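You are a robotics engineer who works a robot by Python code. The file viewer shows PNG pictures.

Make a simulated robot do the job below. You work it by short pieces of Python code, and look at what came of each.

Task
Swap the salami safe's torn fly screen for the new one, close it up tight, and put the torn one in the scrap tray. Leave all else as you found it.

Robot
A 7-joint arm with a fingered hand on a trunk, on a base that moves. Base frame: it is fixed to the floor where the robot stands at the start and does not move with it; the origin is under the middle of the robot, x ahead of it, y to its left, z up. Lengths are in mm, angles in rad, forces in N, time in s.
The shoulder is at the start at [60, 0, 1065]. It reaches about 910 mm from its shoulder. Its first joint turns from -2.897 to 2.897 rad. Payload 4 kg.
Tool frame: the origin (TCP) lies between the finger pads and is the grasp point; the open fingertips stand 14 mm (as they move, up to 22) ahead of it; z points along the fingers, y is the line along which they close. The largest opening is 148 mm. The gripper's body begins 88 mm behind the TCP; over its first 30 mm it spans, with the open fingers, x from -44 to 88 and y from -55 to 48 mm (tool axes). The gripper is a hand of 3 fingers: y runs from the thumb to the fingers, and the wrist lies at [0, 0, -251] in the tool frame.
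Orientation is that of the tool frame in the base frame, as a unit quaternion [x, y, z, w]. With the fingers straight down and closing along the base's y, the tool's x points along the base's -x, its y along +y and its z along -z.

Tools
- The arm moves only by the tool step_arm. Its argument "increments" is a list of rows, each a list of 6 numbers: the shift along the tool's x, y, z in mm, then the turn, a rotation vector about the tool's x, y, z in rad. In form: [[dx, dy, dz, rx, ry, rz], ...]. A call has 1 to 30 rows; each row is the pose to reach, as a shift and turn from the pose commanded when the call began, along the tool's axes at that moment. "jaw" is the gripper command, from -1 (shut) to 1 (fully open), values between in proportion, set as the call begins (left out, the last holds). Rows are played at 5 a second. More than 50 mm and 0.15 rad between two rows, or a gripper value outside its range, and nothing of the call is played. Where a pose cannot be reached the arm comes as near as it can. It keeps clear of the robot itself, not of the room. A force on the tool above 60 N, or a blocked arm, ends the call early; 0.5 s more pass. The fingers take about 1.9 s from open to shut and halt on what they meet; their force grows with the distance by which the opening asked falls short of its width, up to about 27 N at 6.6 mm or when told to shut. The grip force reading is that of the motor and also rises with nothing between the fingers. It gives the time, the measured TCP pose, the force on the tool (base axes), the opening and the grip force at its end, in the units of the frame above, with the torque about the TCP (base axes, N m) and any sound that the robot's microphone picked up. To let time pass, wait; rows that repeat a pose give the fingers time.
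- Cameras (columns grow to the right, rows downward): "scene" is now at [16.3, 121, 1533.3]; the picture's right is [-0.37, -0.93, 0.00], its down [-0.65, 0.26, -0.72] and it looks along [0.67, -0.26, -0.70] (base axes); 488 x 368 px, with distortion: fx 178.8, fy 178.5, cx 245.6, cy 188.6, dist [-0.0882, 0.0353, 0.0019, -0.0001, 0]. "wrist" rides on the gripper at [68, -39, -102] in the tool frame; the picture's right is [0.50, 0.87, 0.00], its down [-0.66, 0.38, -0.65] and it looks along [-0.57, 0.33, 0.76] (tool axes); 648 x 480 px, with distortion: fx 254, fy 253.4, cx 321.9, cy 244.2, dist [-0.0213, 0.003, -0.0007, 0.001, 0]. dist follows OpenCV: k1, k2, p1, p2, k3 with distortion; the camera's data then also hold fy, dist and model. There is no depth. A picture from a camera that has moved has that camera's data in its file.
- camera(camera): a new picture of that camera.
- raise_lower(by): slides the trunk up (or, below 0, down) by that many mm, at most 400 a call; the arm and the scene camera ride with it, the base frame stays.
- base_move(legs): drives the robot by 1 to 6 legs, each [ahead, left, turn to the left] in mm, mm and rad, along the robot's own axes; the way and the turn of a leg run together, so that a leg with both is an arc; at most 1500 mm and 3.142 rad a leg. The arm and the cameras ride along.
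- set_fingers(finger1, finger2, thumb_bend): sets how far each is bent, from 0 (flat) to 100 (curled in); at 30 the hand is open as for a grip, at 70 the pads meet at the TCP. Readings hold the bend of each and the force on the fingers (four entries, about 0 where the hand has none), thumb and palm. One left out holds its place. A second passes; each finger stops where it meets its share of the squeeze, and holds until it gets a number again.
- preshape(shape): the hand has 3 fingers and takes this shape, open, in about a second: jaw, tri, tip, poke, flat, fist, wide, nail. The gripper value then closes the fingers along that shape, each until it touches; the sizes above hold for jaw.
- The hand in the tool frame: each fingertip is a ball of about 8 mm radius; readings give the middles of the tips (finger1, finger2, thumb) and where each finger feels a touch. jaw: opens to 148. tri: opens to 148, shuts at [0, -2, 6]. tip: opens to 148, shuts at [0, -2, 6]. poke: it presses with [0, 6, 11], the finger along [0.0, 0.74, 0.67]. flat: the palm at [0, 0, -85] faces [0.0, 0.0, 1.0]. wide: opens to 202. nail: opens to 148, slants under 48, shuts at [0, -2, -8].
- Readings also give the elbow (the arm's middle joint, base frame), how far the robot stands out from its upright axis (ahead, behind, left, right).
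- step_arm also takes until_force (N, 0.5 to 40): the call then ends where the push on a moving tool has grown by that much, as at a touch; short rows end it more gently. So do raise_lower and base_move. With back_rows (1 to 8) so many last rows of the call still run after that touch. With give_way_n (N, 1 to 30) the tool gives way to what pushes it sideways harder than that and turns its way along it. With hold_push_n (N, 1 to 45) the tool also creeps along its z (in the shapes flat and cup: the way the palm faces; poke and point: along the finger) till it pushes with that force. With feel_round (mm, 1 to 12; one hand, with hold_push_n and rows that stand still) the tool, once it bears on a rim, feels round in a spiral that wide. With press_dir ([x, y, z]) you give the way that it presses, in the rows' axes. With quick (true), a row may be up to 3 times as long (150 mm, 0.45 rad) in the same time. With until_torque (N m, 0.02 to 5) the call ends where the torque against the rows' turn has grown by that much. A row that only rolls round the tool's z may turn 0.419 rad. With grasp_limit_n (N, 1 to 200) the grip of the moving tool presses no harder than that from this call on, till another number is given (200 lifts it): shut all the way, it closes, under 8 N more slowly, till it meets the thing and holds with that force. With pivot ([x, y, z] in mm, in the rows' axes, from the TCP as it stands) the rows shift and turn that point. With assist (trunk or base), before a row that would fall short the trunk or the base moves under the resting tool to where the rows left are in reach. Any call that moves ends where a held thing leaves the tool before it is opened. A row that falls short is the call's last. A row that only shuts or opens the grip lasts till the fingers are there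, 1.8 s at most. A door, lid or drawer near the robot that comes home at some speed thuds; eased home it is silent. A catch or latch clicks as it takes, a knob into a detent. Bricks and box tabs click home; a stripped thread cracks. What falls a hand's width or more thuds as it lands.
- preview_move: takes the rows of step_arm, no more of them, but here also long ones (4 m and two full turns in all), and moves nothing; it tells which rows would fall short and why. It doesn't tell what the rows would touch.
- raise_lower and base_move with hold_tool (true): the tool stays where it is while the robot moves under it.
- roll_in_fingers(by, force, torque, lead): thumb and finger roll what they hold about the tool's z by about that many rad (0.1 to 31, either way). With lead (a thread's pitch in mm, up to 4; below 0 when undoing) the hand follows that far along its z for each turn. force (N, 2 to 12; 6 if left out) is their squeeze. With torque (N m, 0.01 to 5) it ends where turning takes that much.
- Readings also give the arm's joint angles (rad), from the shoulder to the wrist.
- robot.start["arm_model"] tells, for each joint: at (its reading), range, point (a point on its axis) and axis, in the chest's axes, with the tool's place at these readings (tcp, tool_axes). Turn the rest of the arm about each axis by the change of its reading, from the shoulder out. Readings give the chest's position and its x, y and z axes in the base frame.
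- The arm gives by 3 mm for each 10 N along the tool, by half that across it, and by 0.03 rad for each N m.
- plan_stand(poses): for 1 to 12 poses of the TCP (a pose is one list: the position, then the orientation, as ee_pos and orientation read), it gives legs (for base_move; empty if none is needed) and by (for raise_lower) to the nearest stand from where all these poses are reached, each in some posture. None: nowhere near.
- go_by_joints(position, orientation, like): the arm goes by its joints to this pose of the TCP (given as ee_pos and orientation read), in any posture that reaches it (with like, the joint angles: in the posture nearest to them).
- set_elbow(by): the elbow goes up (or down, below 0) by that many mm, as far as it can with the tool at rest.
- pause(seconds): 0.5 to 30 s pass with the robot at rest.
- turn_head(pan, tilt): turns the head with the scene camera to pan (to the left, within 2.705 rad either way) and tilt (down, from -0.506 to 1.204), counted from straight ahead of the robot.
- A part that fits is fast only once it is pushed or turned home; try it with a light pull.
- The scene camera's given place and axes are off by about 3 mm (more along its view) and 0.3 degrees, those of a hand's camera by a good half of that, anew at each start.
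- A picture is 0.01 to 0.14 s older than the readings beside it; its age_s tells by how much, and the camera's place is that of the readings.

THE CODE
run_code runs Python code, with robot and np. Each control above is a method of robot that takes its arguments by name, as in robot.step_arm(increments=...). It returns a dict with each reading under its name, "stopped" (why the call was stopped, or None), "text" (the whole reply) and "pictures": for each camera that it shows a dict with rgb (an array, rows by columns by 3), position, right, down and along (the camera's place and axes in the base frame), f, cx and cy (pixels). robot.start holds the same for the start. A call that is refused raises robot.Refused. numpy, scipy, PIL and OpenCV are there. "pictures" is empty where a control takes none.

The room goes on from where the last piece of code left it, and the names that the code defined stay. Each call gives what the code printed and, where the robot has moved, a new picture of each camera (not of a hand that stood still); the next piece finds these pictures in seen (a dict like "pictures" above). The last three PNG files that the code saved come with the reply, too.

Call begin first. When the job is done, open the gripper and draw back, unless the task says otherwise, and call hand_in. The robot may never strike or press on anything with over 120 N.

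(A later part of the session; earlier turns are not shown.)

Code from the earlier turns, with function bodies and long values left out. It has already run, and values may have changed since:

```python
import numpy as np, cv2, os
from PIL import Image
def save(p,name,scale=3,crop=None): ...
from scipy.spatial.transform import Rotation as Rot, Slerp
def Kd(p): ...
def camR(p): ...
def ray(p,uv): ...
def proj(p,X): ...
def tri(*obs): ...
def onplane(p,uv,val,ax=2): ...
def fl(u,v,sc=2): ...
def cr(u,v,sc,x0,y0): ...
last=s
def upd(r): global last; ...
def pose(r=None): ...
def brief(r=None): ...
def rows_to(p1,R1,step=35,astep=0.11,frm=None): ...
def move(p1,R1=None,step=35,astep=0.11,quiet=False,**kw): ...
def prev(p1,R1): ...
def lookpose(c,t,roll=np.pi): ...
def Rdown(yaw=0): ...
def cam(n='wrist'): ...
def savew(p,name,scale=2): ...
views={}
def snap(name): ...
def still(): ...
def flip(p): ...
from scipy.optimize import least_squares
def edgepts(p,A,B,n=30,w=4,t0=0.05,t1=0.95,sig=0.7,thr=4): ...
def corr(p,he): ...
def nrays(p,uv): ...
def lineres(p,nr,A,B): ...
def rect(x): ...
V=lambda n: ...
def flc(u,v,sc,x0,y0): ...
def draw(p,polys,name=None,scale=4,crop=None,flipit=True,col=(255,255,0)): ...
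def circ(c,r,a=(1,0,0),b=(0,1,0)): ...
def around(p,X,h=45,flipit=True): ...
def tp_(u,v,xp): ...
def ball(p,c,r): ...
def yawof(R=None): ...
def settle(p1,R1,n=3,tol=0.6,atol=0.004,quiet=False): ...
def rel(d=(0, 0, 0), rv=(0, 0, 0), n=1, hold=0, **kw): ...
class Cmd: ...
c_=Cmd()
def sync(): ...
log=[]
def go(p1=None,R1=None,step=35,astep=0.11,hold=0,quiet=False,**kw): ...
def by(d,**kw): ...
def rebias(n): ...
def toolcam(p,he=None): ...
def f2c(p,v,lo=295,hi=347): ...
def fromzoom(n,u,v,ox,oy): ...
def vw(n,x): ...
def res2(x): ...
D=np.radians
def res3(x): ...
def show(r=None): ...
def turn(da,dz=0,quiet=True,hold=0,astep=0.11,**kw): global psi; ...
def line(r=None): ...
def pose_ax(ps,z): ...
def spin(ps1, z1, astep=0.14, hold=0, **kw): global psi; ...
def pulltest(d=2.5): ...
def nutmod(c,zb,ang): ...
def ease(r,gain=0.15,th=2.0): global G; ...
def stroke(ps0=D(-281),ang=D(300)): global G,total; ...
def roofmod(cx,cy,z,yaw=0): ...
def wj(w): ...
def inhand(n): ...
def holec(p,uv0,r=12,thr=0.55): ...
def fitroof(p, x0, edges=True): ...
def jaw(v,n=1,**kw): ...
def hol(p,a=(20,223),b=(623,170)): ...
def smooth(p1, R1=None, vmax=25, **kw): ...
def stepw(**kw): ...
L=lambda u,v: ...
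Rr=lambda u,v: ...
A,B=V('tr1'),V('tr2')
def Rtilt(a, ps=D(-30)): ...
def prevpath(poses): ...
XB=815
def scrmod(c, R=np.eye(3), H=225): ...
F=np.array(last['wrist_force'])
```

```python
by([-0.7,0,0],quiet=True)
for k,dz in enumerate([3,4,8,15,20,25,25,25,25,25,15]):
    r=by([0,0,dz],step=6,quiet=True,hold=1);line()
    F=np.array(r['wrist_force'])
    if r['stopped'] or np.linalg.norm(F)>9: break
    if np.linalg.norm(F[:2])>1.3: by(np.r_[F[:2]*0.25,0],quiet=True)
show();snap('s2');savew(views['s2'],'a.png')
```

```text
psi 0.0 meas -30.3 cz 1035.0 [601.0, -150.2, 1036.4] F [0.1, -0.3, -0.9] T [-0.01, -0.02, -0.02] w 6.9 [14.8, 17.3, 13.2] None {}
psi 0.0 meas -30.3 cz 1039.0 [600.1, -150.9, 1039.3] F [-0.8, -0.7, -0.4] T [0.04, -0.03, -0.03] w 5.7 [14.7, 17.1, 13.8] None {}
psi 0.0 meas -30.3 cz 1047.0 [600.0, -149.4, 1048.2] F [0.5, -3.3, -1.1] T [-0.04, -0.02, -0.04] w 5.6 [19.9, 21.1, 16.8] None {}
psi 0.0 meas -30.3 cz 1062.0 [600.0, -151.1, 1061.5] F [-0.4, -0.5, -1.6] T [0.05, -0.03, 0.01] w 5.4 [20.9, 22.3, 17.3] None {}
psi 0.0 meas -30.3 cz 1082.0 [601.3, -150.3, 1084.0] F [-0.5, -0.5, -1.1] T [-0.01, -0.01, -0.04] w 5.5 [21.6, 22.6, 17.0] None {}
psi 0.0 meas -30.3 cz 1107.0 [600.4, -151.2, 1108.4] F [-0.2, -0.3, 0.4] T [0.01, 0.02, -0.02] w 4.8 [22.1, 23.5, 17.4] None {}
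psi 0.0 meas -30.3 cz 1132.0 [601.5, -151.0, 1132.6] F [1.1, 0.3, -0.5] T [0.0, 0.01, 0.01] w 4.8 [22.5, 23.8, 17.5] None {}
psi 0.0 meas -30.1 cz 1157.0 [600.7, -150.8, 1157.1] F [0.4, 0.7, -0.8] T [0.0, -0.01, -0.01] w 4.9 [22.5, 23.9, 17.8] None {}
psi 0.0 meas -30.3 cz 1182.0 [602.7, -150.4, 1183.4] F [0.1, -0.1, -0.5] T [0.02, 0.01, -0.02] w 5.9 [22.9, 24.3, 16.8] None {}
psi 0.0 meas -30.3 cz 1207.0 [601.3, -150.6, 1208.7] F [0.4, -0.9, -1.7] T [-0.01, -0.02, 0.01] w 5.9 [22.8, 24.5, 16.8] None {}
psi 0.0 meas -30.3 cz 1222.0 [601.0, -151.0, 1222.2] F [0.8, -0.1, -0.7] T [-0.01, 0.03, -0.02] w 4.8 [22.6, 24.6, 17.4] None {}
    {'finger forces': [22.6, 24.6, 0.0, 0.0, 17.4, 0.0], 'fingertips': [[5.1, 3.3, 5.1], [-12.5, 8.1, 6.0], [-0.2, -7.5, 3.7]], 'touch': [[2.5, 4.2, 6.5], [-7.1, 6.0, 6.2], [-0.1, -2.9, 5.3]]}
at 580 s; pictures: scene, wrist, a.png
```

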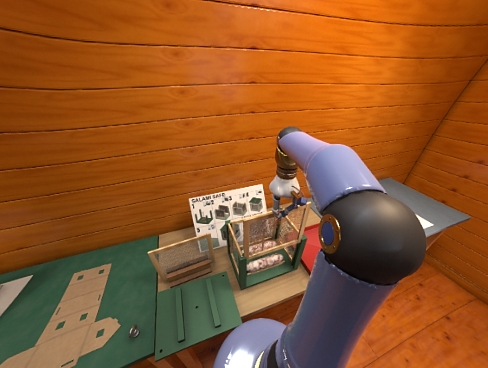

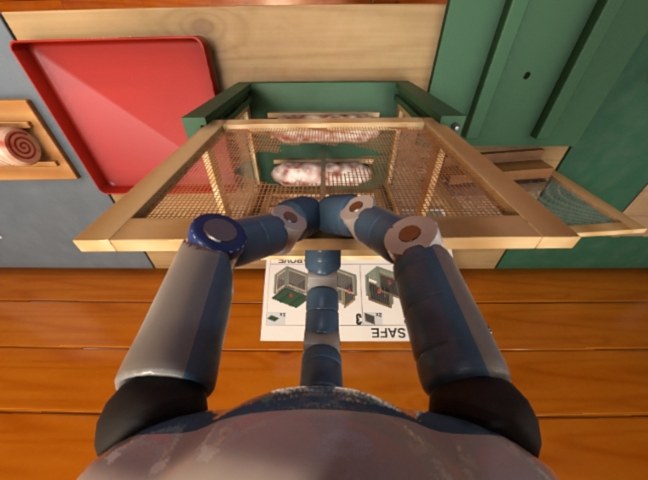

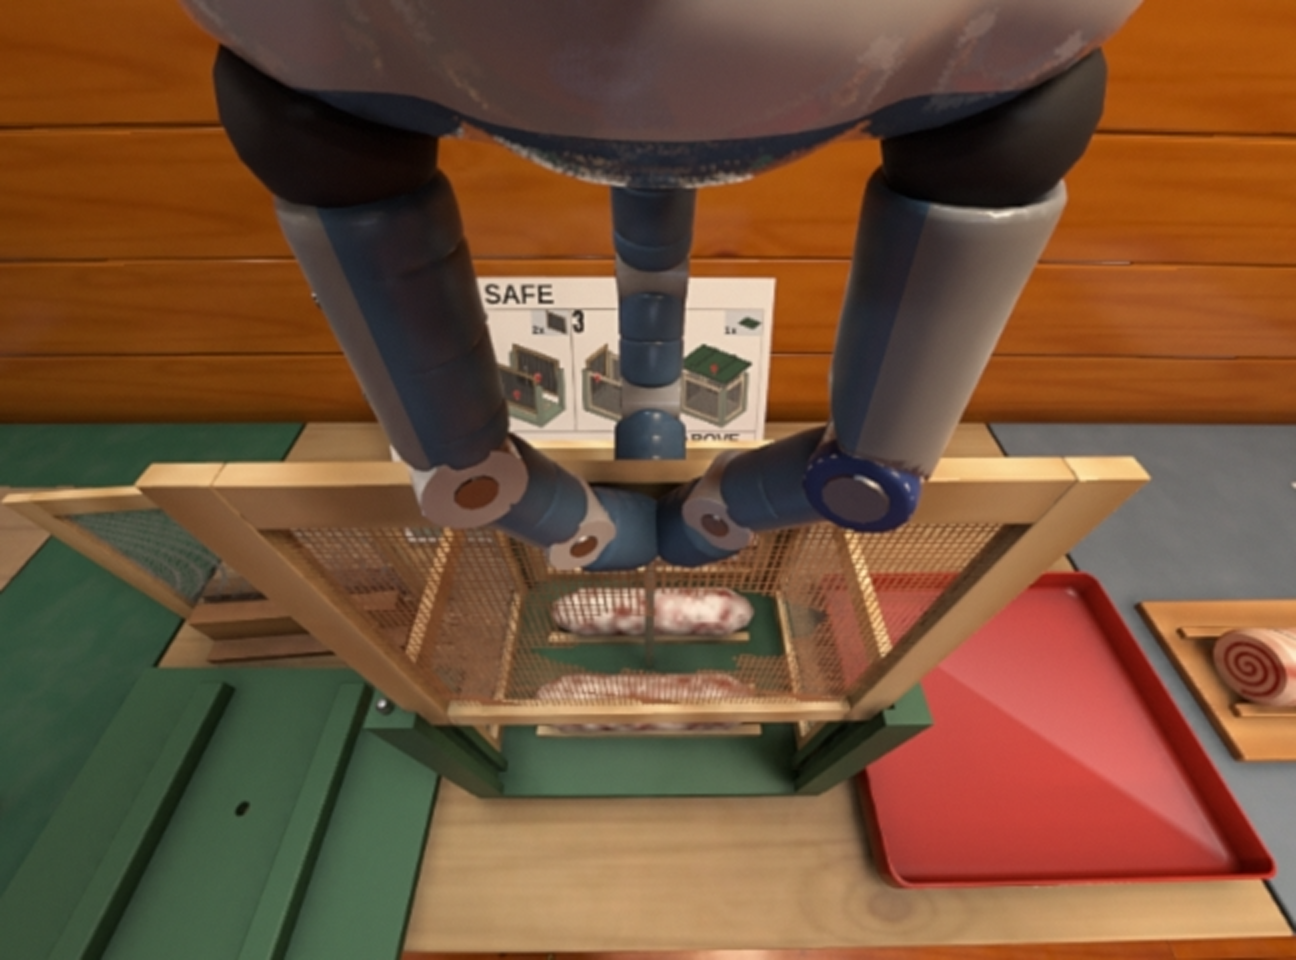

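```python
ims=[]
for i,dz in enumerate([22,7,7,12]):
    r=by([0,0,dz],step=5,quiet=True,hold=1);line();p=snap('x%d'%i)
    ims.append(np.hstack([draw(p,[],None,8,(170,325,260,375)),draw(p,[],None,8,(390,325,480,375))]))
Image.fromarray(np.vstack(ims)).save('a.png')
```

```text
psi 0.0 meas -30.3 cz 1244.0 [602.8, -149.1, 1244.6] F [-0.5, -0.7, -0.8] T [0.0, -0.02, 0.0] w 4.8 [22.8, 24.6, 17.3] None {}
psi 0.0 meas -30.3 cz 1251.0 [601.7, -149.1, 1251.1] F [0.1, 0.4, 0.4] T [-0.02, 0.0, 0.01] w 4.9 [23.1, 24.3, 16.5] None {}
psi 0.0 meas -30.3 cz 1258.0 [601.5, -149.3, 1258.4] F [-0.6, -1.4, -0.9] T [-0.04, -0.03, 0.01] w 4.2 [22.3, 24.3, 16.5] None {}
psi 0.0 meas -30.3 cz 1270.0 [601.7, -150.6, 1270.4] F [-0.3, 0.6, -1.2] T [0.01, 0.0, -0.04] w 5.0 [22.2, 24.3, 16.2] None {}
at 586 s; pictures: scene, wrist, a.png
```

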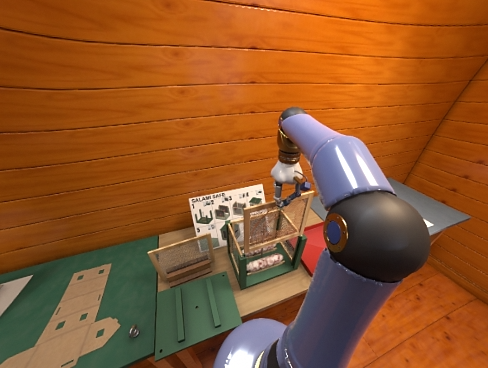

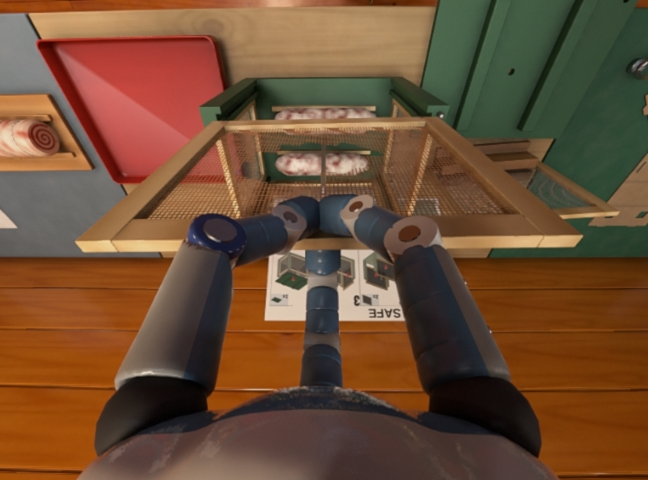

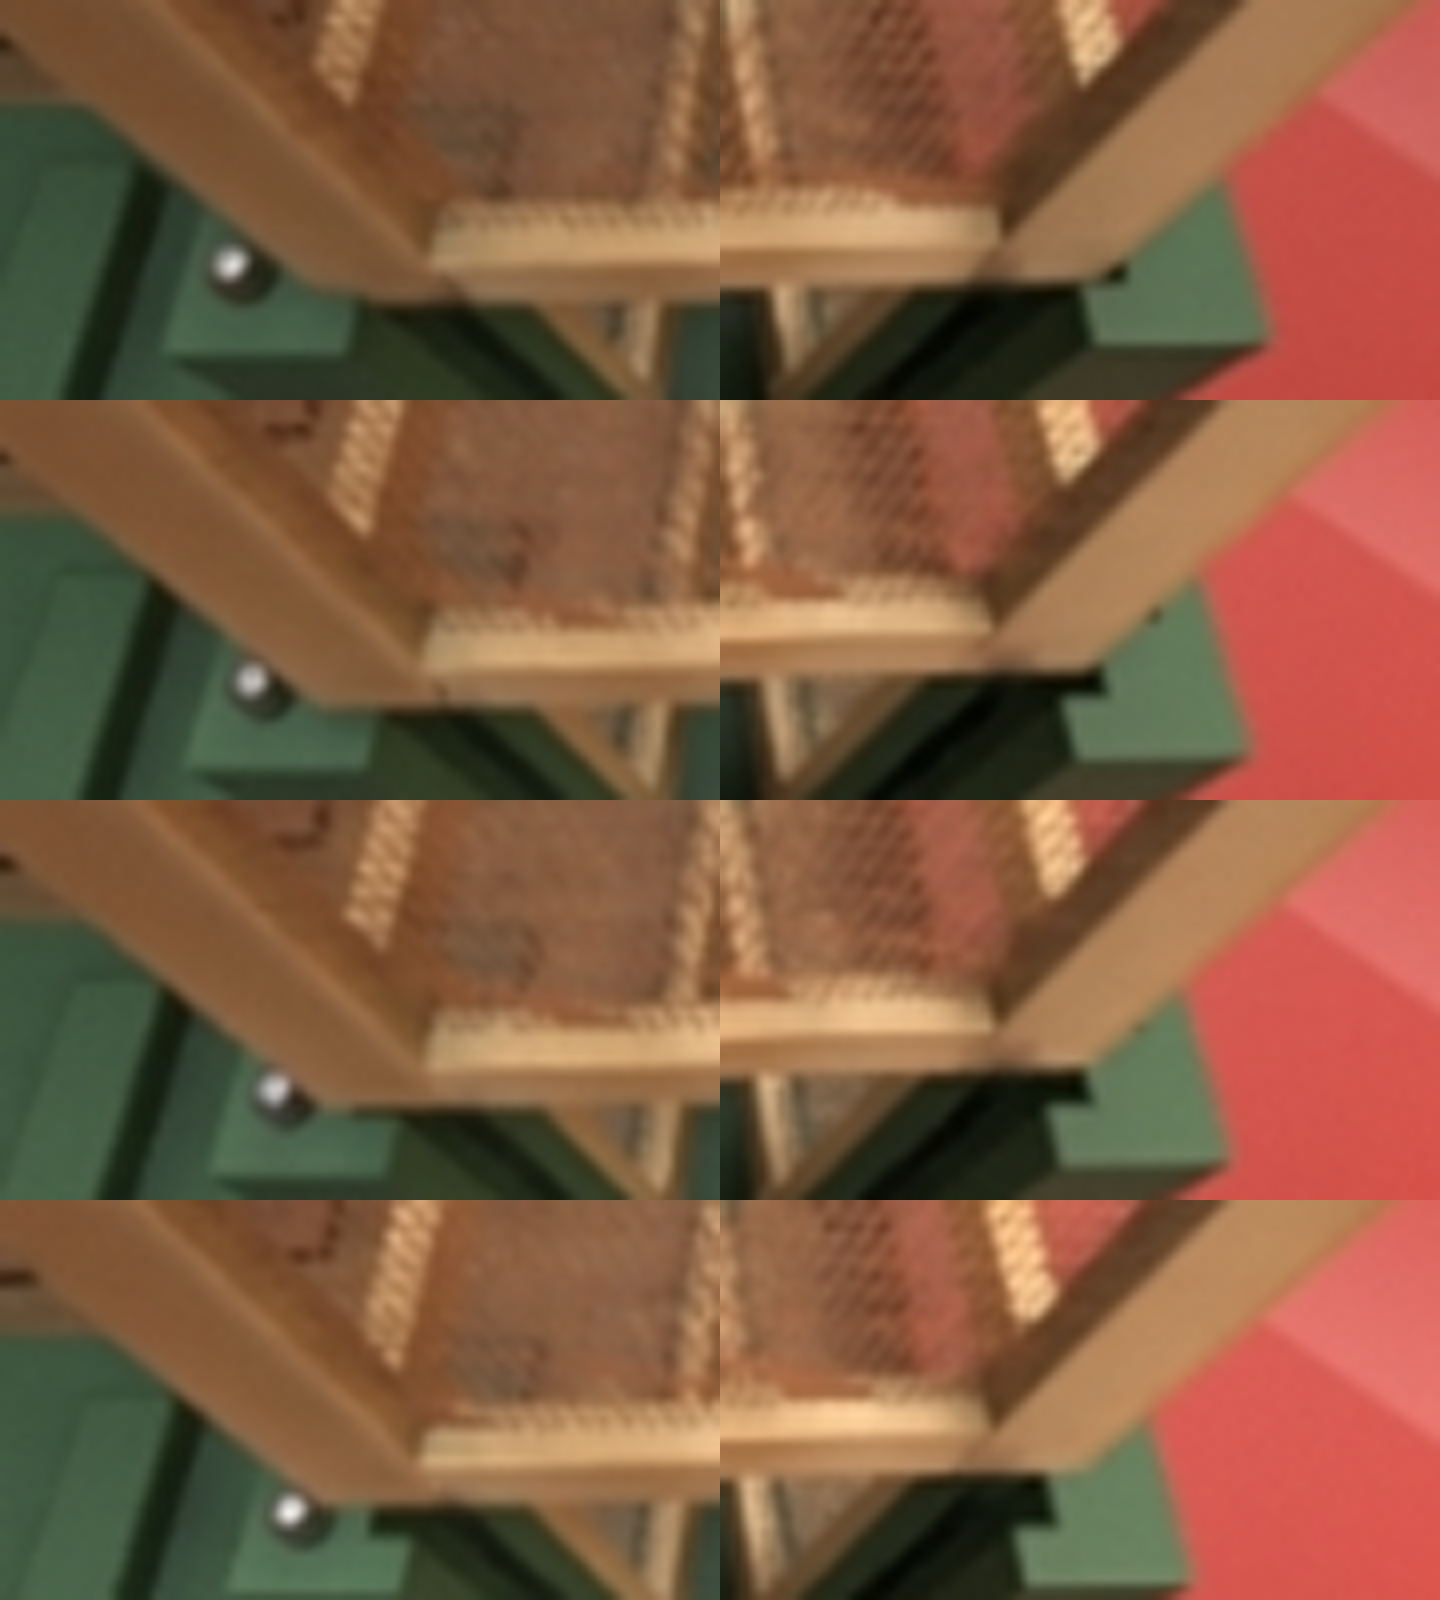

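```python
by([0,0,15],quiet=True)
prevpath([((600,-490,1285),c_.R),((640,-490,1030),c_.R)])
r=smooth([590,-490,1280],vmax=25);line();assert not r['stopped']
r=smooth([640,-490,1060],vmax=25);line();still();snap('y0');savew(views['y0'],'a.png');print(last['joint angles'])
```

```text
would fall short: row 1, 2 (row 1: joint 6 at its end (1 is at the shoulder); short by 82.0 mm and 0.0 rad; another posture of the arm reaches the last pose; with assist the robot looks for a place from which the rows are in reach)
fingertips at the last pose, as now bent (base frame): [[636.0, -484.0, 1027.0], [653.0, -488.0, 1026.0], [635.0, -495.0, 1028.0]]
psi 0.0 meas -30.0 cz 1284.4 [591.4, -420.1, 1284.4] F [-0.1, 0.0, -0.8] T [0.0, 0.0, -0.02] w 5.4 [22.3, 24.4, 15.8] out of reach, approached as far as the arm can: row 16 (row 16: joint 6 at its end (1 is at the shoulder); short by 8.0 mm and 0.0 rad) {}
Traceback (most recent call last):
  File "code65", line 4, in <module>
    r=smooth([590,-490,1280],vmax=25);line();assert not r['stopped']
                                                    ^^^^^^^^^^^^^^^^
AssertionError
at 590 s; pictures: scene, wrist
```

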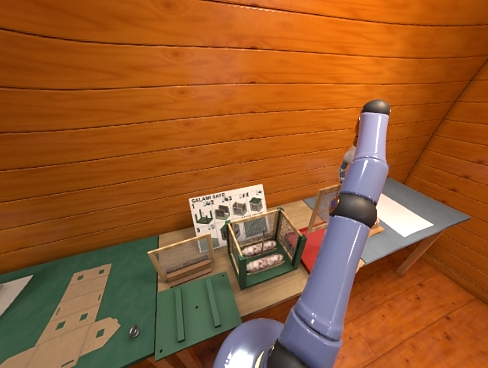

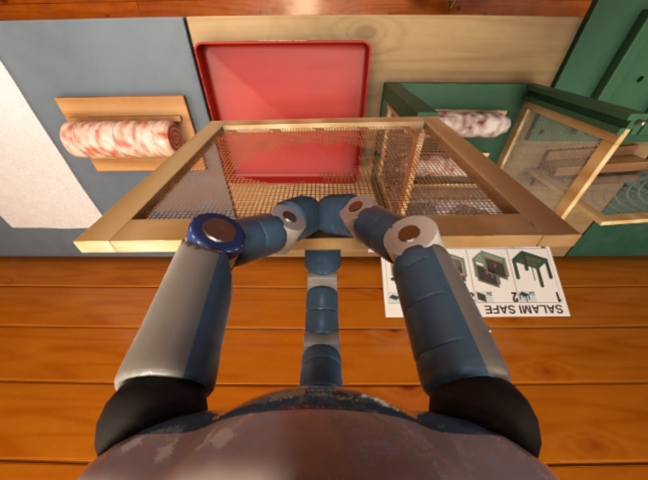

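```python
def okpath(poses):
    p0,R0=c_.p,c_.R
    rows=[list(map(float,np.r_[R0.T@(np.array(p)-p0),Rot.from_matrix(R0.T@R).as_rotvec()])) for p,R in poses]
    t=robot.preview_move(increments=rows)['text'].split('\n')[0]
    if 'every row' not in t: print(t)
    return 'every row' in t
def safe(p,R=None,vmax=25,**kw):
    R=c_.R if R is None else R
    assert okpath([(p,R)])
    r=smooth(p,R,vmax,**kw);line();assert not r['stopped'];return r
Rv=Rdown(D(-30))
safe([535,-440,1272],Rv);safe([540,-490,1210],Rv);safe([635,-490,1075],Rv);still();snap('y0');savew(views['y0'],'a.png');print(last['joint angles'])
```

```text
psi 0.0 meas -29.9 cz 1272.0 [533.3, -442.2, 1270.3] F [-0.2, -0.4, -0.3] T [0.01, 0.01, -0.03] w 5.5 [22.2, 24.2, 15.6] None {}
psi 0.0 meas -30.0 cz 1210.0 [539.1, -493.0, 1207.3] F [0.6, 0.1, -0.9] T [0.0, 0.03, -0.02] w 6.0 [22.3, 24.3, 15.4] None {}
psi 0.0 meas -30.0 cz 1075.0 [635.8, -492.2, 1071.8] F [-0.7, 0.3, -0.9] T [-0.05, 0.0, 0.01] w 6.1 [22.5, 24.5, 15.7] None {}
[1.023, 0.983, 0.34, 0.681, -0.281, 1.51, -1.859]
at 596 s; pictures: scene, wrist, a.png
```

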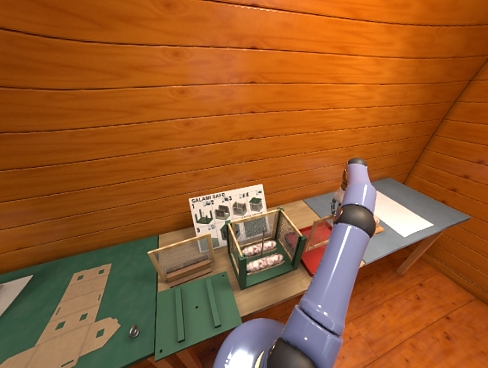

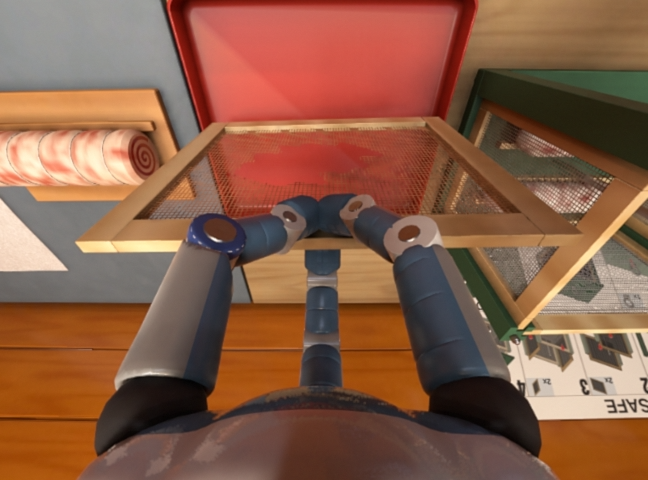

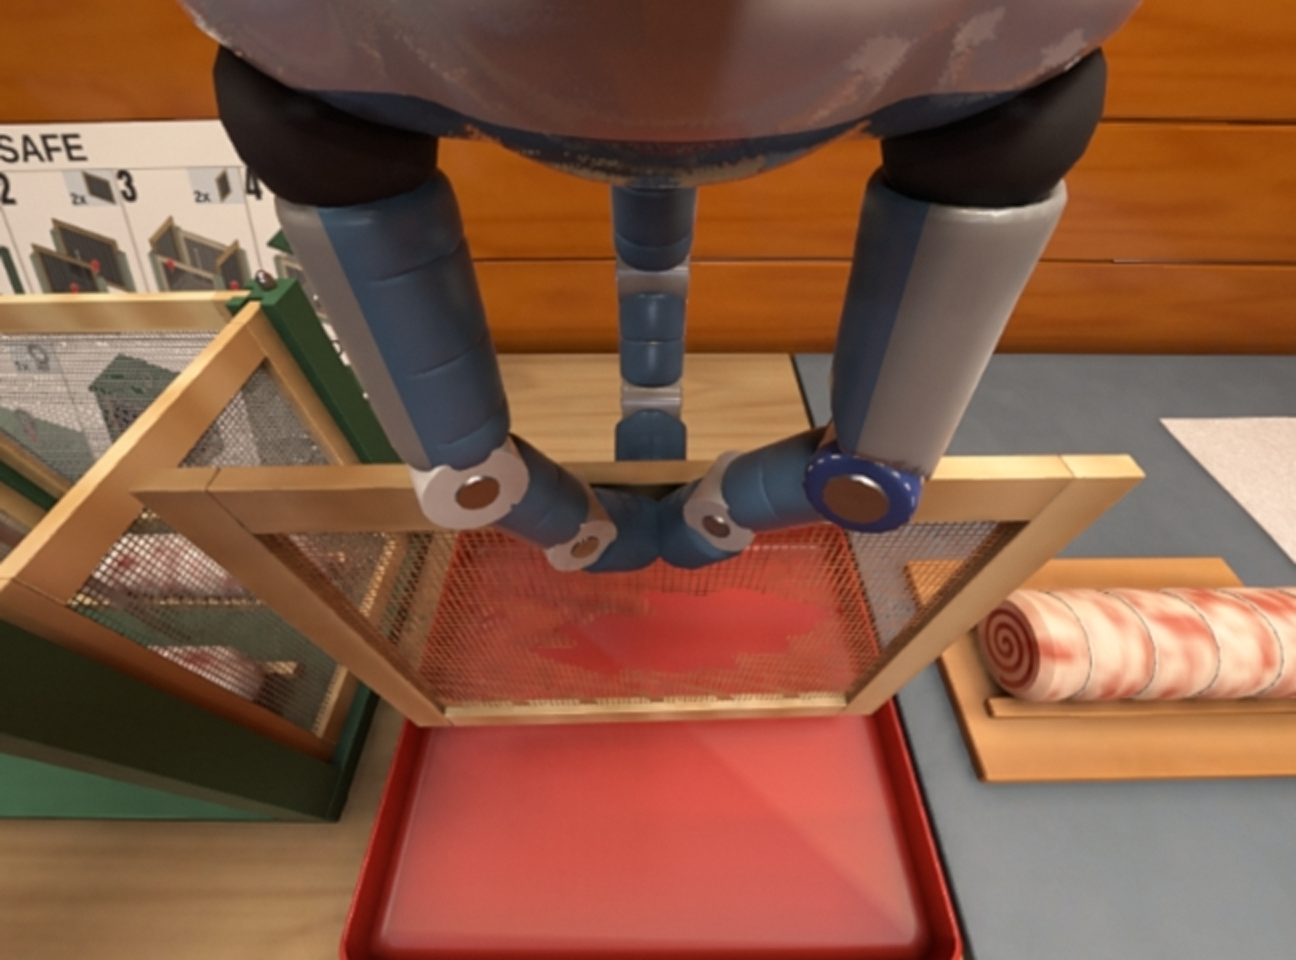

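```python
def laypose(al,be,xb,zl=807,y=-489):
    al,be=D(al),D(be)
    P=np.array([xb-200*np.sin(al),y,zl+4*np.sin(al)+200*np.cos(al)])
    Ry=Rot.from_rotvec([0,-be,0]).as_matrix()
    return P-Ry@np.array([3.7,0,-5.5]),Rtilt(be)
path=[laypose(0,0,639,812),laypose(10,10,675,809),laypose(20,20,710),laypose(30,30,740),laypose(40,40,760),laypose(50,48,770),laypose(60,54,775),laypose(68,58,776),laypose(75,61,777)]
for p,R in path: print(p)
print(okpath(path))
for p,R in path[:5]:
    safe(p,R,vmax=12)
    if np.linalg.norm(last['wrist_force'])>5: break
still();snap('y1');show();print(last['joint angles'],last['elbow'])
```

```text
[ 635.3 -489.  1017.5]
[ 635.67 -489.   1011.43]
[ 636.24 -489.   1000.21]
[ 634.05 -489.    985.12]
[ 625.07 -489.    964.61]
[ 610.23 -489.    939.55]
[ 595.17 -489.    910.7 ]
[ 583.94 -489.    885.41]
[ 577.21 -489.    862.06]
True
psi 0.0 meas -30.0 cz 1017.5 [636.6, -491.5, 1014.2] F [-0.8, -0.8, -0.6] T [-0.02, 0.0, 0.0] w 5.1 [22.6, 24.9, 16.9] None {}
psi 0.0 meas -30.3 cz 1011.4 [635.1, -492.3, 1011.8] F [-0.3, -0.4, 2.3] T [0.01, 0.08, -0.01] w 6.4 [25.4, 25.0, 16.4] None {}
psi 0.0 meas -31.2 cz 1000.2 [636.8, -490.6, 1007.9] F [-0.8, -0.8, 17.4] T [0.0, 0.0, 0.0] w 7.6 [0.1, 22.7, 0.0] None {}
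    {'finger forces': [0.1, 21.5, 0.0, 0.1, 0.0, 0.0], 'fingertips': [[5.0, 1.7, 3.4], [-11.5, 7.9, 5.9], [0.3, -7.7, 2.8]], 'touch': [None, [-8.6, 4.6, 3.9], None]}
[1.304, 0.862, 0.501, 1.234, -0.101, 0.913, -1.997] [342.5, -263.9, 1344.9]
at 601 s; pictures: scene, wrist
```

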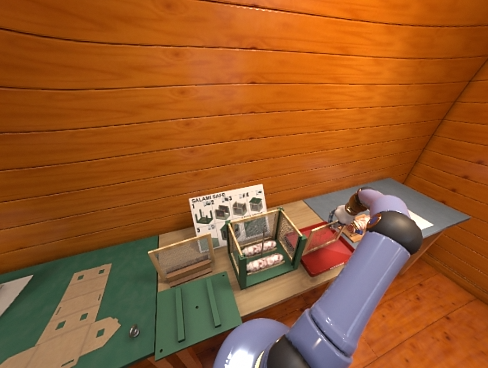

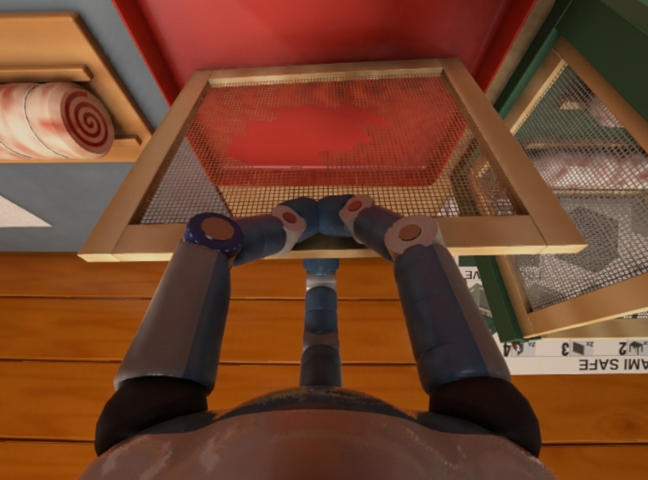

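```python
by([0,0,9],step=3,quiet=True,hold=1);line();show()
by([0,0,12],step=3,quiet=True,hold=1);line();show();still();snap('y2')
def scr_in(p,uvs,H=210):
    # pose of the held screen from its four front-face corners: top L, top R, bottom R, bottom L (flipped picture, unscaled)
    M=np.array([(-4,130,0),(-4,-130,0),(-4,-130,-H),(-4,130,-H)],float)
    uv=np.array([(647-u,479-v) for u,v in uvs],float)
    def f(x): return (proj(p,M@Rot.from_rotvec(x[3:]).as_matrix().T+x[:3])-uv).ravel()
    o=least_squares(f,np.r_[pose()[0],0,0,0]);return o.x,o.fun
savew(views['y2'],'a.png')
```

```text
psi 0.0 meas -31.6 cz 1009.2 [636.7, -491.1, 1007.8] F [-0.1, 0.1, 1.7] T [0.04, 0.01, -0.02] w 7.4 [0.0, 19.0, 0.0] None {}
    {'finger forces': [0.0, 19.0, 0.0, 0.0, 0.0, 0.1], 'fingertips': [[5.0, 1.7, 3.4], [-11.5, 7.9, 5.9], [0.1, -7.2, 3.4]], 'touch': [None, [-9.0, 4.3, 5.1], None]}
psi 0.0 meas -31.6 cz 1021.2 [637.2, -491.4, 1018.0] F [-0.4, 0.0, -0.2] T [0.03, 0.01, 0.03] w 7.2 [0.0, 18.5, 0.0] None {}
    {'finger forces': [0.0, 18.5, 0.0, 0.1, 0.0, 0.0], 'fingertips': [[4.8, 1.2, 4.3], [-11.5, 7.9, 5.9], [0.1, -7.2, 3.4]], 'touch': [None, [-7.3, 5.6, 5.3], None]}
at 604 s; pictures: scene, wrist, a.png
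```

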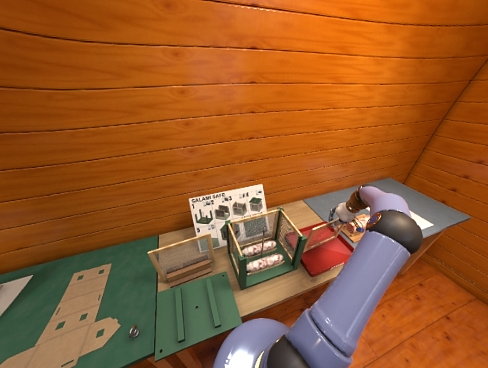

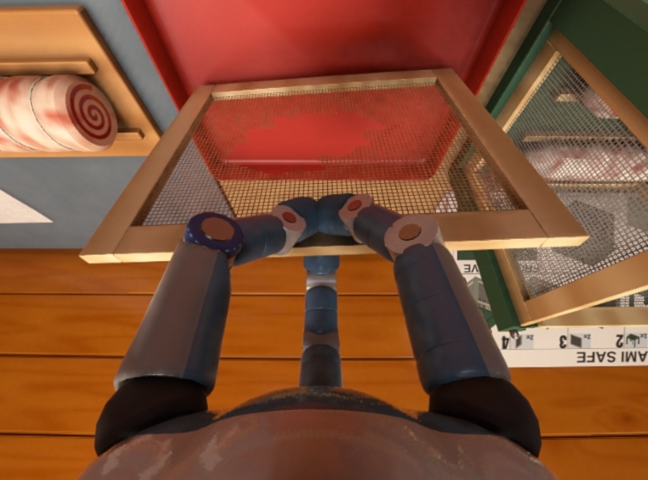

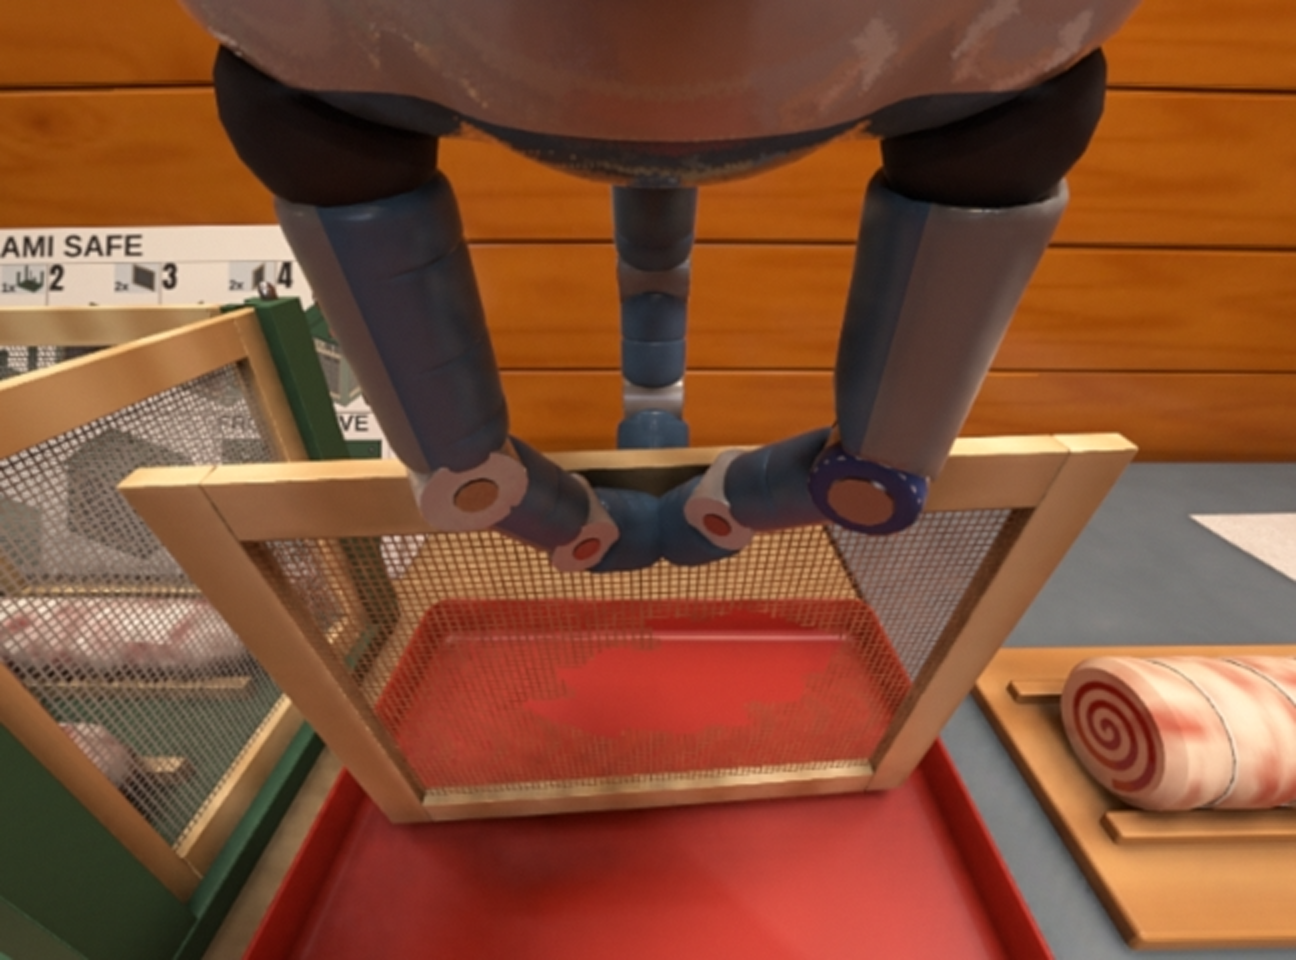

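```python
def h2(u,v): return ((u+.5)/2-.5,(v+.5)/2-.5)
for n,c in [('y0',[(133,492),(1144,476),(875,714),(417,726)]),('y2',[(121,488),(1137,451),(893,789),(392,823)]),('s2',[(137,487),(1149,479),(880,719),(418,724)])]:
    xx,f=scr_in(V(n),[h2(*a) for a in c]);R=Rot.from_rotvec(xx[3:]).as_matrix()
    print(n,xx[:3],np.degrees(xx[3:]),'foot',xx[:3]+R@[0,0,-210],f,views[n]['tool'][0])
```

```text
y0 [ 642.65 -490.07 1076.48] [0.62 0.54 1.48] foot [ 640.64 -487.81  866.5 ] [-0.   -0.   -0.    0.01  0.01 -0.01 -0.    0.01] [ 635.6 -492.2 1072. ]
y2 [ 644.28 -494.07 1029.7 ] [ 0.24 -7.45  3.78] foot [ 671.44 -492.31  821.47] [-0.11  0.04  0.82 -1.4  -4.07  1.91  2.62  0.59] [ 637.2 -491.4 1018.1]
s2 [ 715.08 -225.76 1029.4 ] [ 6.77 22.81 -0.85] foot [ 634.05 -201.04  837.25] [-216.58  -20.13  104.84  -41.15   14.54  -15.85  -70.09   -4.19] [ 601.  -151.  1222.2]
at 604 s; pictures: none, as the robot has not moved
```

```python
def scr_in(p,uvs,H=210,x0=None):
    M=np.array([(-4,130,0),(-4,-130,0),(-4,-130,-H),(-4,130,-H)],float)
    uv=np.array([(647-u,479-v) for u,v in uvs],float)
    def f(x): return (proj(p,M@Rot.from_rotvec(x[3:]).as_matrix().T+x[:3])-uv).ravel()
    tp,tR=p['tool']
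    o=least_squares(f,np.r_[tp,Rot.from_matrix(tR@Rdown(D(-30)).T).as_rotvec()] if x0 is None else x0);return o.x,o.fun
def inhand_from(n,c):
    xx,f=scr_in(V(n),[h2(*a) for a in c]);R=Rot.from_rotvec(xx[3:]).as_matrix();tp,tR=views[n]['tool']
    print(n,xx[:3],np.degrees(xx[3:]),'foot',xx[:3]+R@[0,0,-210],f)
    return tR.T@(xx[:3]-tp),tR.T@R
ih=inhand_from('y2',[(121,488),(1137,451),(893,789),(392,823)])
def hand_for(foot,al,ih):
    Rs=Rot.from_rotvec([0,-D(al),0]).as_matrix();top=np.array(foot,float)+Rs@[0,0,210]
    R=Rs@ih[1].T;return top-R@ih[0],R
path=[hand_for((700,-489,826),18,ih),hand_for((725,-489,826),30,ih),hand_for((745,-489,826),42,ih)]
for p,R in path: print(p,R[:,2])
for p,R in path:
    safe(p,R,vmax=12)
    if np.linalg.norm(last['wrist_force'])>4: break
still();snap('y3');show();savew(views['y3'],'a.png');print(last['joint angles'],last['elbow'])
```

```text
y2 [ 644.28 -494.07 1029.7 ] [ 0.24 -7.45  3.78] foot [ 671.44 -492.31  821.47] [-0.11  0.04  0.82 -1.4  -4.07  1.91  2.62  0.59]
[ 630.46 -485.86 1013.06] [ 0.51 -0.02 -0.86]
[ 618.09 -485.86  994.51] [ 0.68 -0.02 -0.74]
[ 605.39 -485.86  968.6 ] [ 0.82 -0.02 -0.58]
psi 0.0 meas -38.2 cz 1013.1 [631.2, -486.8, 1011.2] F [-0.5, 0.6, -1.6] T [0.0, 0.02, 0.02] w 7.2 [0.0, 18.5, 0.0] None {}
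psi 0.0 meas -42.9 cz 994.5 [618.5, -486.8, 992.5] F [-0.1, 0.2, 0.0] T [0.02, 0.02, 0.0] w 7.2 [0.1, 18.4, 0.2] None {}
psi 0.0 meas -49.8 cz 968.6 [607.0, -486.8, 968.2] F [-0.5, 0.8, -0.7] T [-0.03, 0.07, -0.05] w 7.1 [0.0, 18.3, 0.0] None {}
    {'finger forces': [0.1, 18.4, 0.0, 0.1, 0.0, 0.0], 'fingertips': [[4.8, 1.2, 4.3], [-11.5, 7.9, 5.9], [0.1, -7.2, 3.4]], 'touch': [None, [-7.7, 5.8, 4.6], None]}
[1.916, 1.157, 0.998, 1.635, 0.148, 0.422, -2.552] [177.7, -306.1, 1269.6]
at 608 s; pictures: scene, wrist, a.png
```

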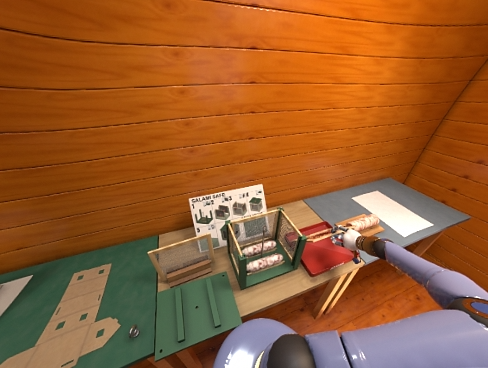

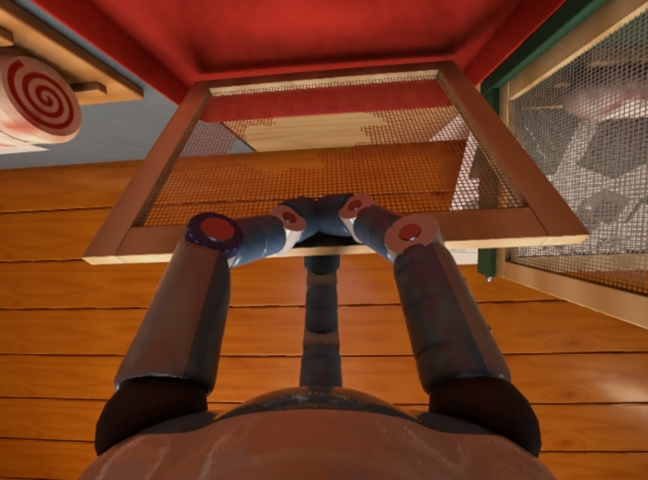

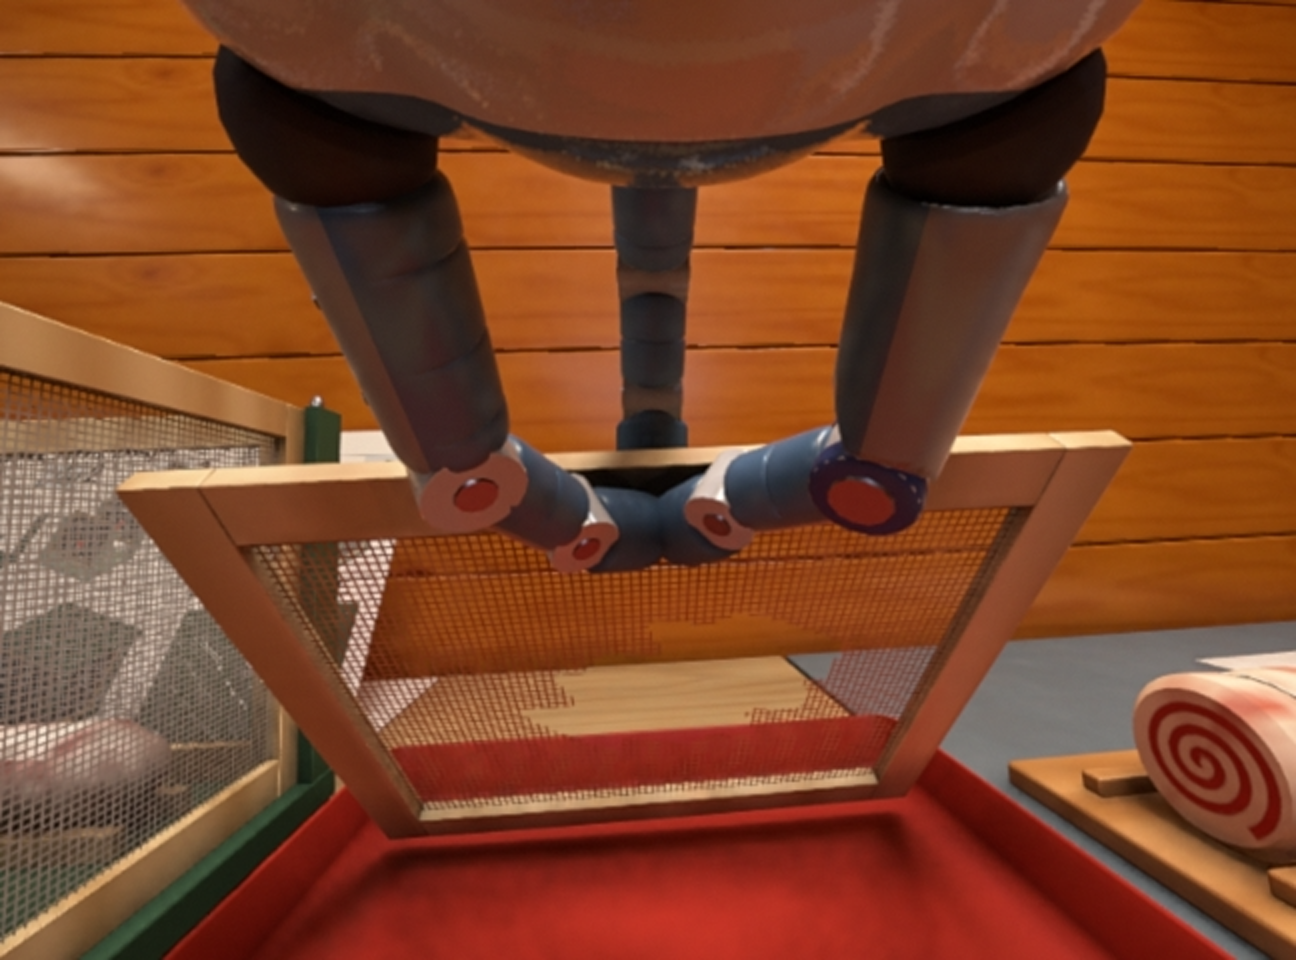

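```python
ih=inhand_from('y3',[(118,491),(1131,446),(905,797),(388,838)])
path=[hand_for((755,-489,820),51,ih),hand_for((757,-489,808),52,ih)]
for p,R in path: print(p,R[:,2])
for p,R in path:
    safe(p,R,vmax=8)
    if np.linalg.norm(last['wrist_force'])>4: break
still();snap('y4');show();savew(views['y4'],'a.png');print(last['joint angles'],last['elbow'])
```

```text
y3 [ 607.71 -487.43  980.4 ] [ -0.69 -40.36  -0.58] foot [ 743.68 -490.46  820.39] [-0.19 -0.23  0.27 -0.44 -1.79  0.79  1.59  0.47]
[ 593.57 -488.19  939.88] [ 0.91 -0.01 -0.42]
[ 593.51 -488.19  925.04] [ 0.92 -0.01 -0.4 ]
psi 0.0 meas -58.7 cz 939.9 [595.9, -490.8, 938.8] F [-0.3, -0.7, -1.2] T [0.0, 0.06, -0.01] w 7.0 [0.0, 18.8, 0.1] None {}
psi 0.0 meas -59.8 cz 925.0 [595.3, -491.7, 923.8] F [0.9, 0.0, 0.3] T [-0.01, -0.02, 0.01] w 7.1 [0.0, 18.8, 0.1] None {}
    {'finger forces': [0.0, 18.7, 0.1, 0.1, 0.0, 0.1], 'fingertips': [[4.8, 1.2, 4.3], [-11.5, 7.9, 5.9], [0.1, -7.2, 3.4]], 'touch': [None, [-7.0, 4.9, 5.0], None]}
[2.061, 1.527, 1.152, 1.58, -0.038, 0.445, -2.676] [124.0, -311.0, 1156.2]
at 611 s; pictures: scene, wrist, a.png
```

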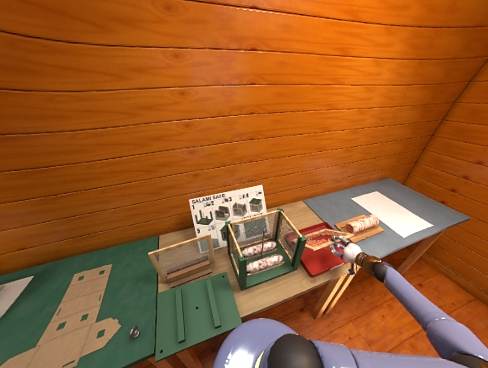

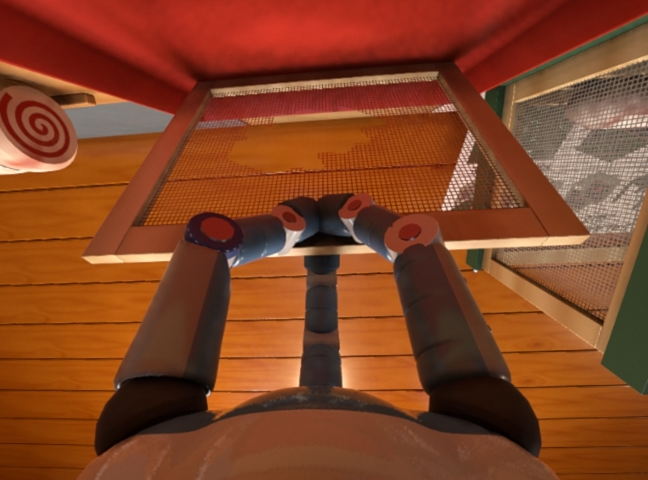

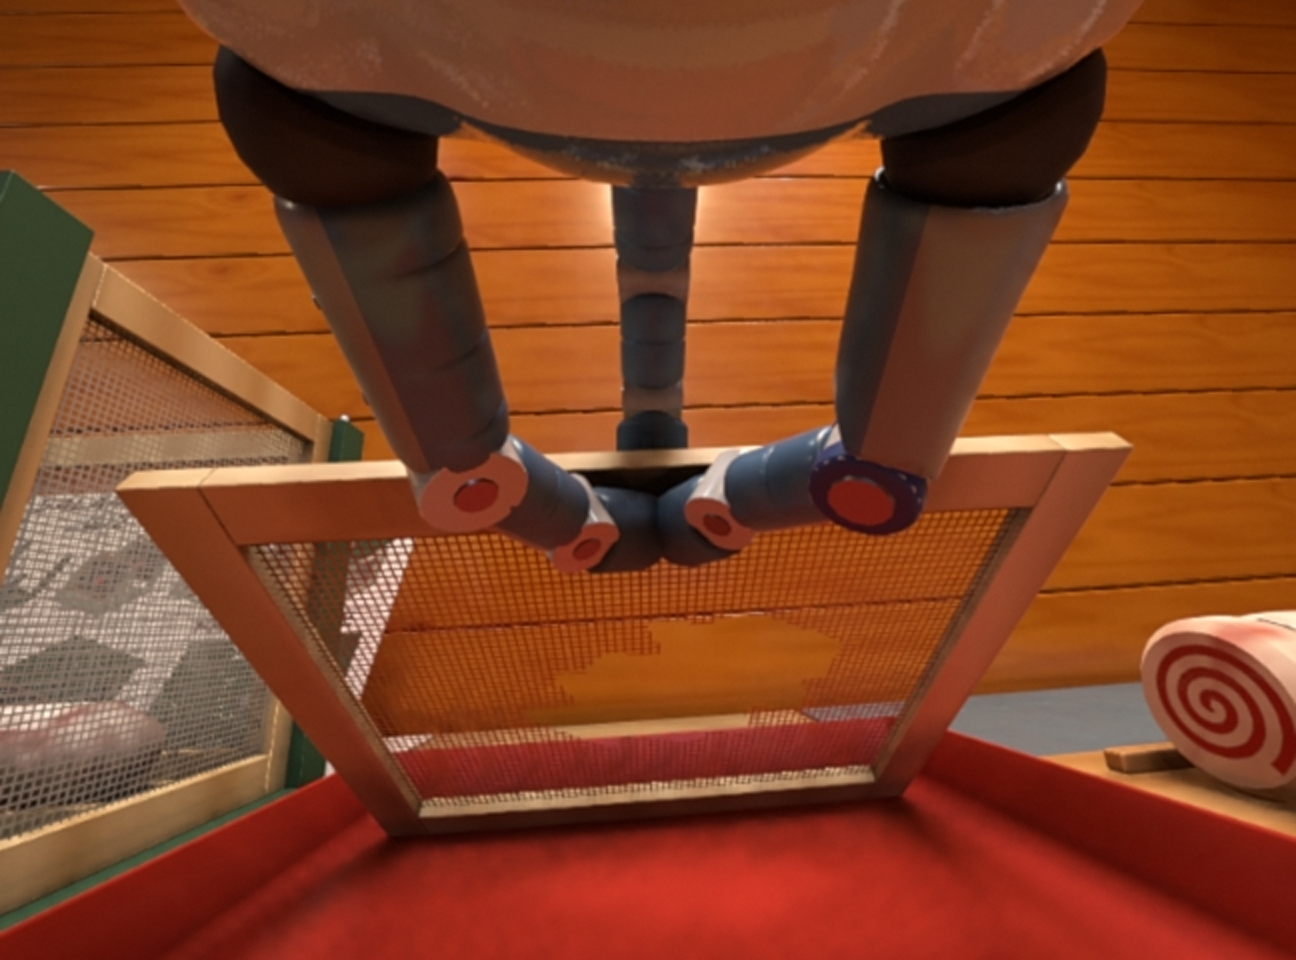

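```python
R66=c_.R.copy()
def arcpose(al,fx,be):
    P=np.array([fx-196*np.sin(D(al)),-488,808+196*np.cos(D(al))])
    zt=np.array([np.sin(D(be)),0,-np.cos(D(be))]);nn=np.array([np.cos(D(be)),0,np.sin(D(be))])
    return P-6.8*zt-8.2*nn,Rot.from_rotvec([0,-D(be-66.5),0]).as_matrix()@R66
path=[arcpose(*a) for a in[(57,760,66.5),(62,763,66),(67,767,64.5),(71,770,63),(74,772,62)]]
for p,R in path: print(p)
for p,R in path:
    safe(p,R,vmax=8)
    if np.linalg.norm(last['wrist_force'])>4: break
still();snap('y5');show();savew(views['y5'],'a.png');print(last['joint angles'],last['elbow'])
upd(robot.turn_head(pan=-0.8,tilt=0.8));save(cam('scene'),'b.png',6,(150,100,350,260))
```

```text
[ 586.11 -488.    909.94]
[ 580.39 -488.    895.29]
[ 576.91 -488.    880.11]
[ 574.9  -488.    867.59]
[ 573.74 -488.    857.98]
psi 0.0 meas -60.0 cz 909.9 [587.3, -489.5, 908.9] F [-0.3, 0.7, -0.2] T [0.02, -0.01, -0.01] w 6.6 [0.1, 19.0, 0.0] None {}
psi 0.0 meas -59.2 cz 895.3 [581.7, -489.5, 895.0] F [0.9, 0.3, -0.5] T [0.01, -0.03, -0.03] w 6.2 [0.0, 15.2, 0.0] None {}
psi 0.0 meas -57.5 cz 880.1 [576.9, -490.8, 878.3] F [0.5, -0.8, -0.5] T [0.03, -0.12, 0.0] w 6.4 [0.1, 17.4, 17.9] None {}
psi 0.0 meas -56.5 cz 867.6 [575.1, -491.4, 865.9] F [-0.2, -0.1, 0.7] T [0.04, -0.17, -0.02] w 6.6 [16.4, 19.5, 18.9] None {}
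psi 0.0 meas -55.7 cz 858.0 [576.0, -490.9, 856.5] F [0.6, 0.3, 0.0] T [0.07, -0.16, 0.01] w 6.4 [16.6, 21.1, 19.8] None {}
    {'finger forces': [0.1, 24.6, 0.1, 0.0, 24.4, 0.1], 'fingertips': [[5.5, 0.1, 4.2], [-10.5, 7.1, 4.9], [-0.5, -9.2, 5.5]], 'touch': [None, [-8.2, 3.9, 6.1], [-0.7, -5.1, 3.8]]}
[2.059, 1.625, 1.096, 1.513, -0.168, 0.45, -2.665] [126.9, -309.7, 1123.1]
at 620 s; pictures: scene, wrist, a.png, b.png
```

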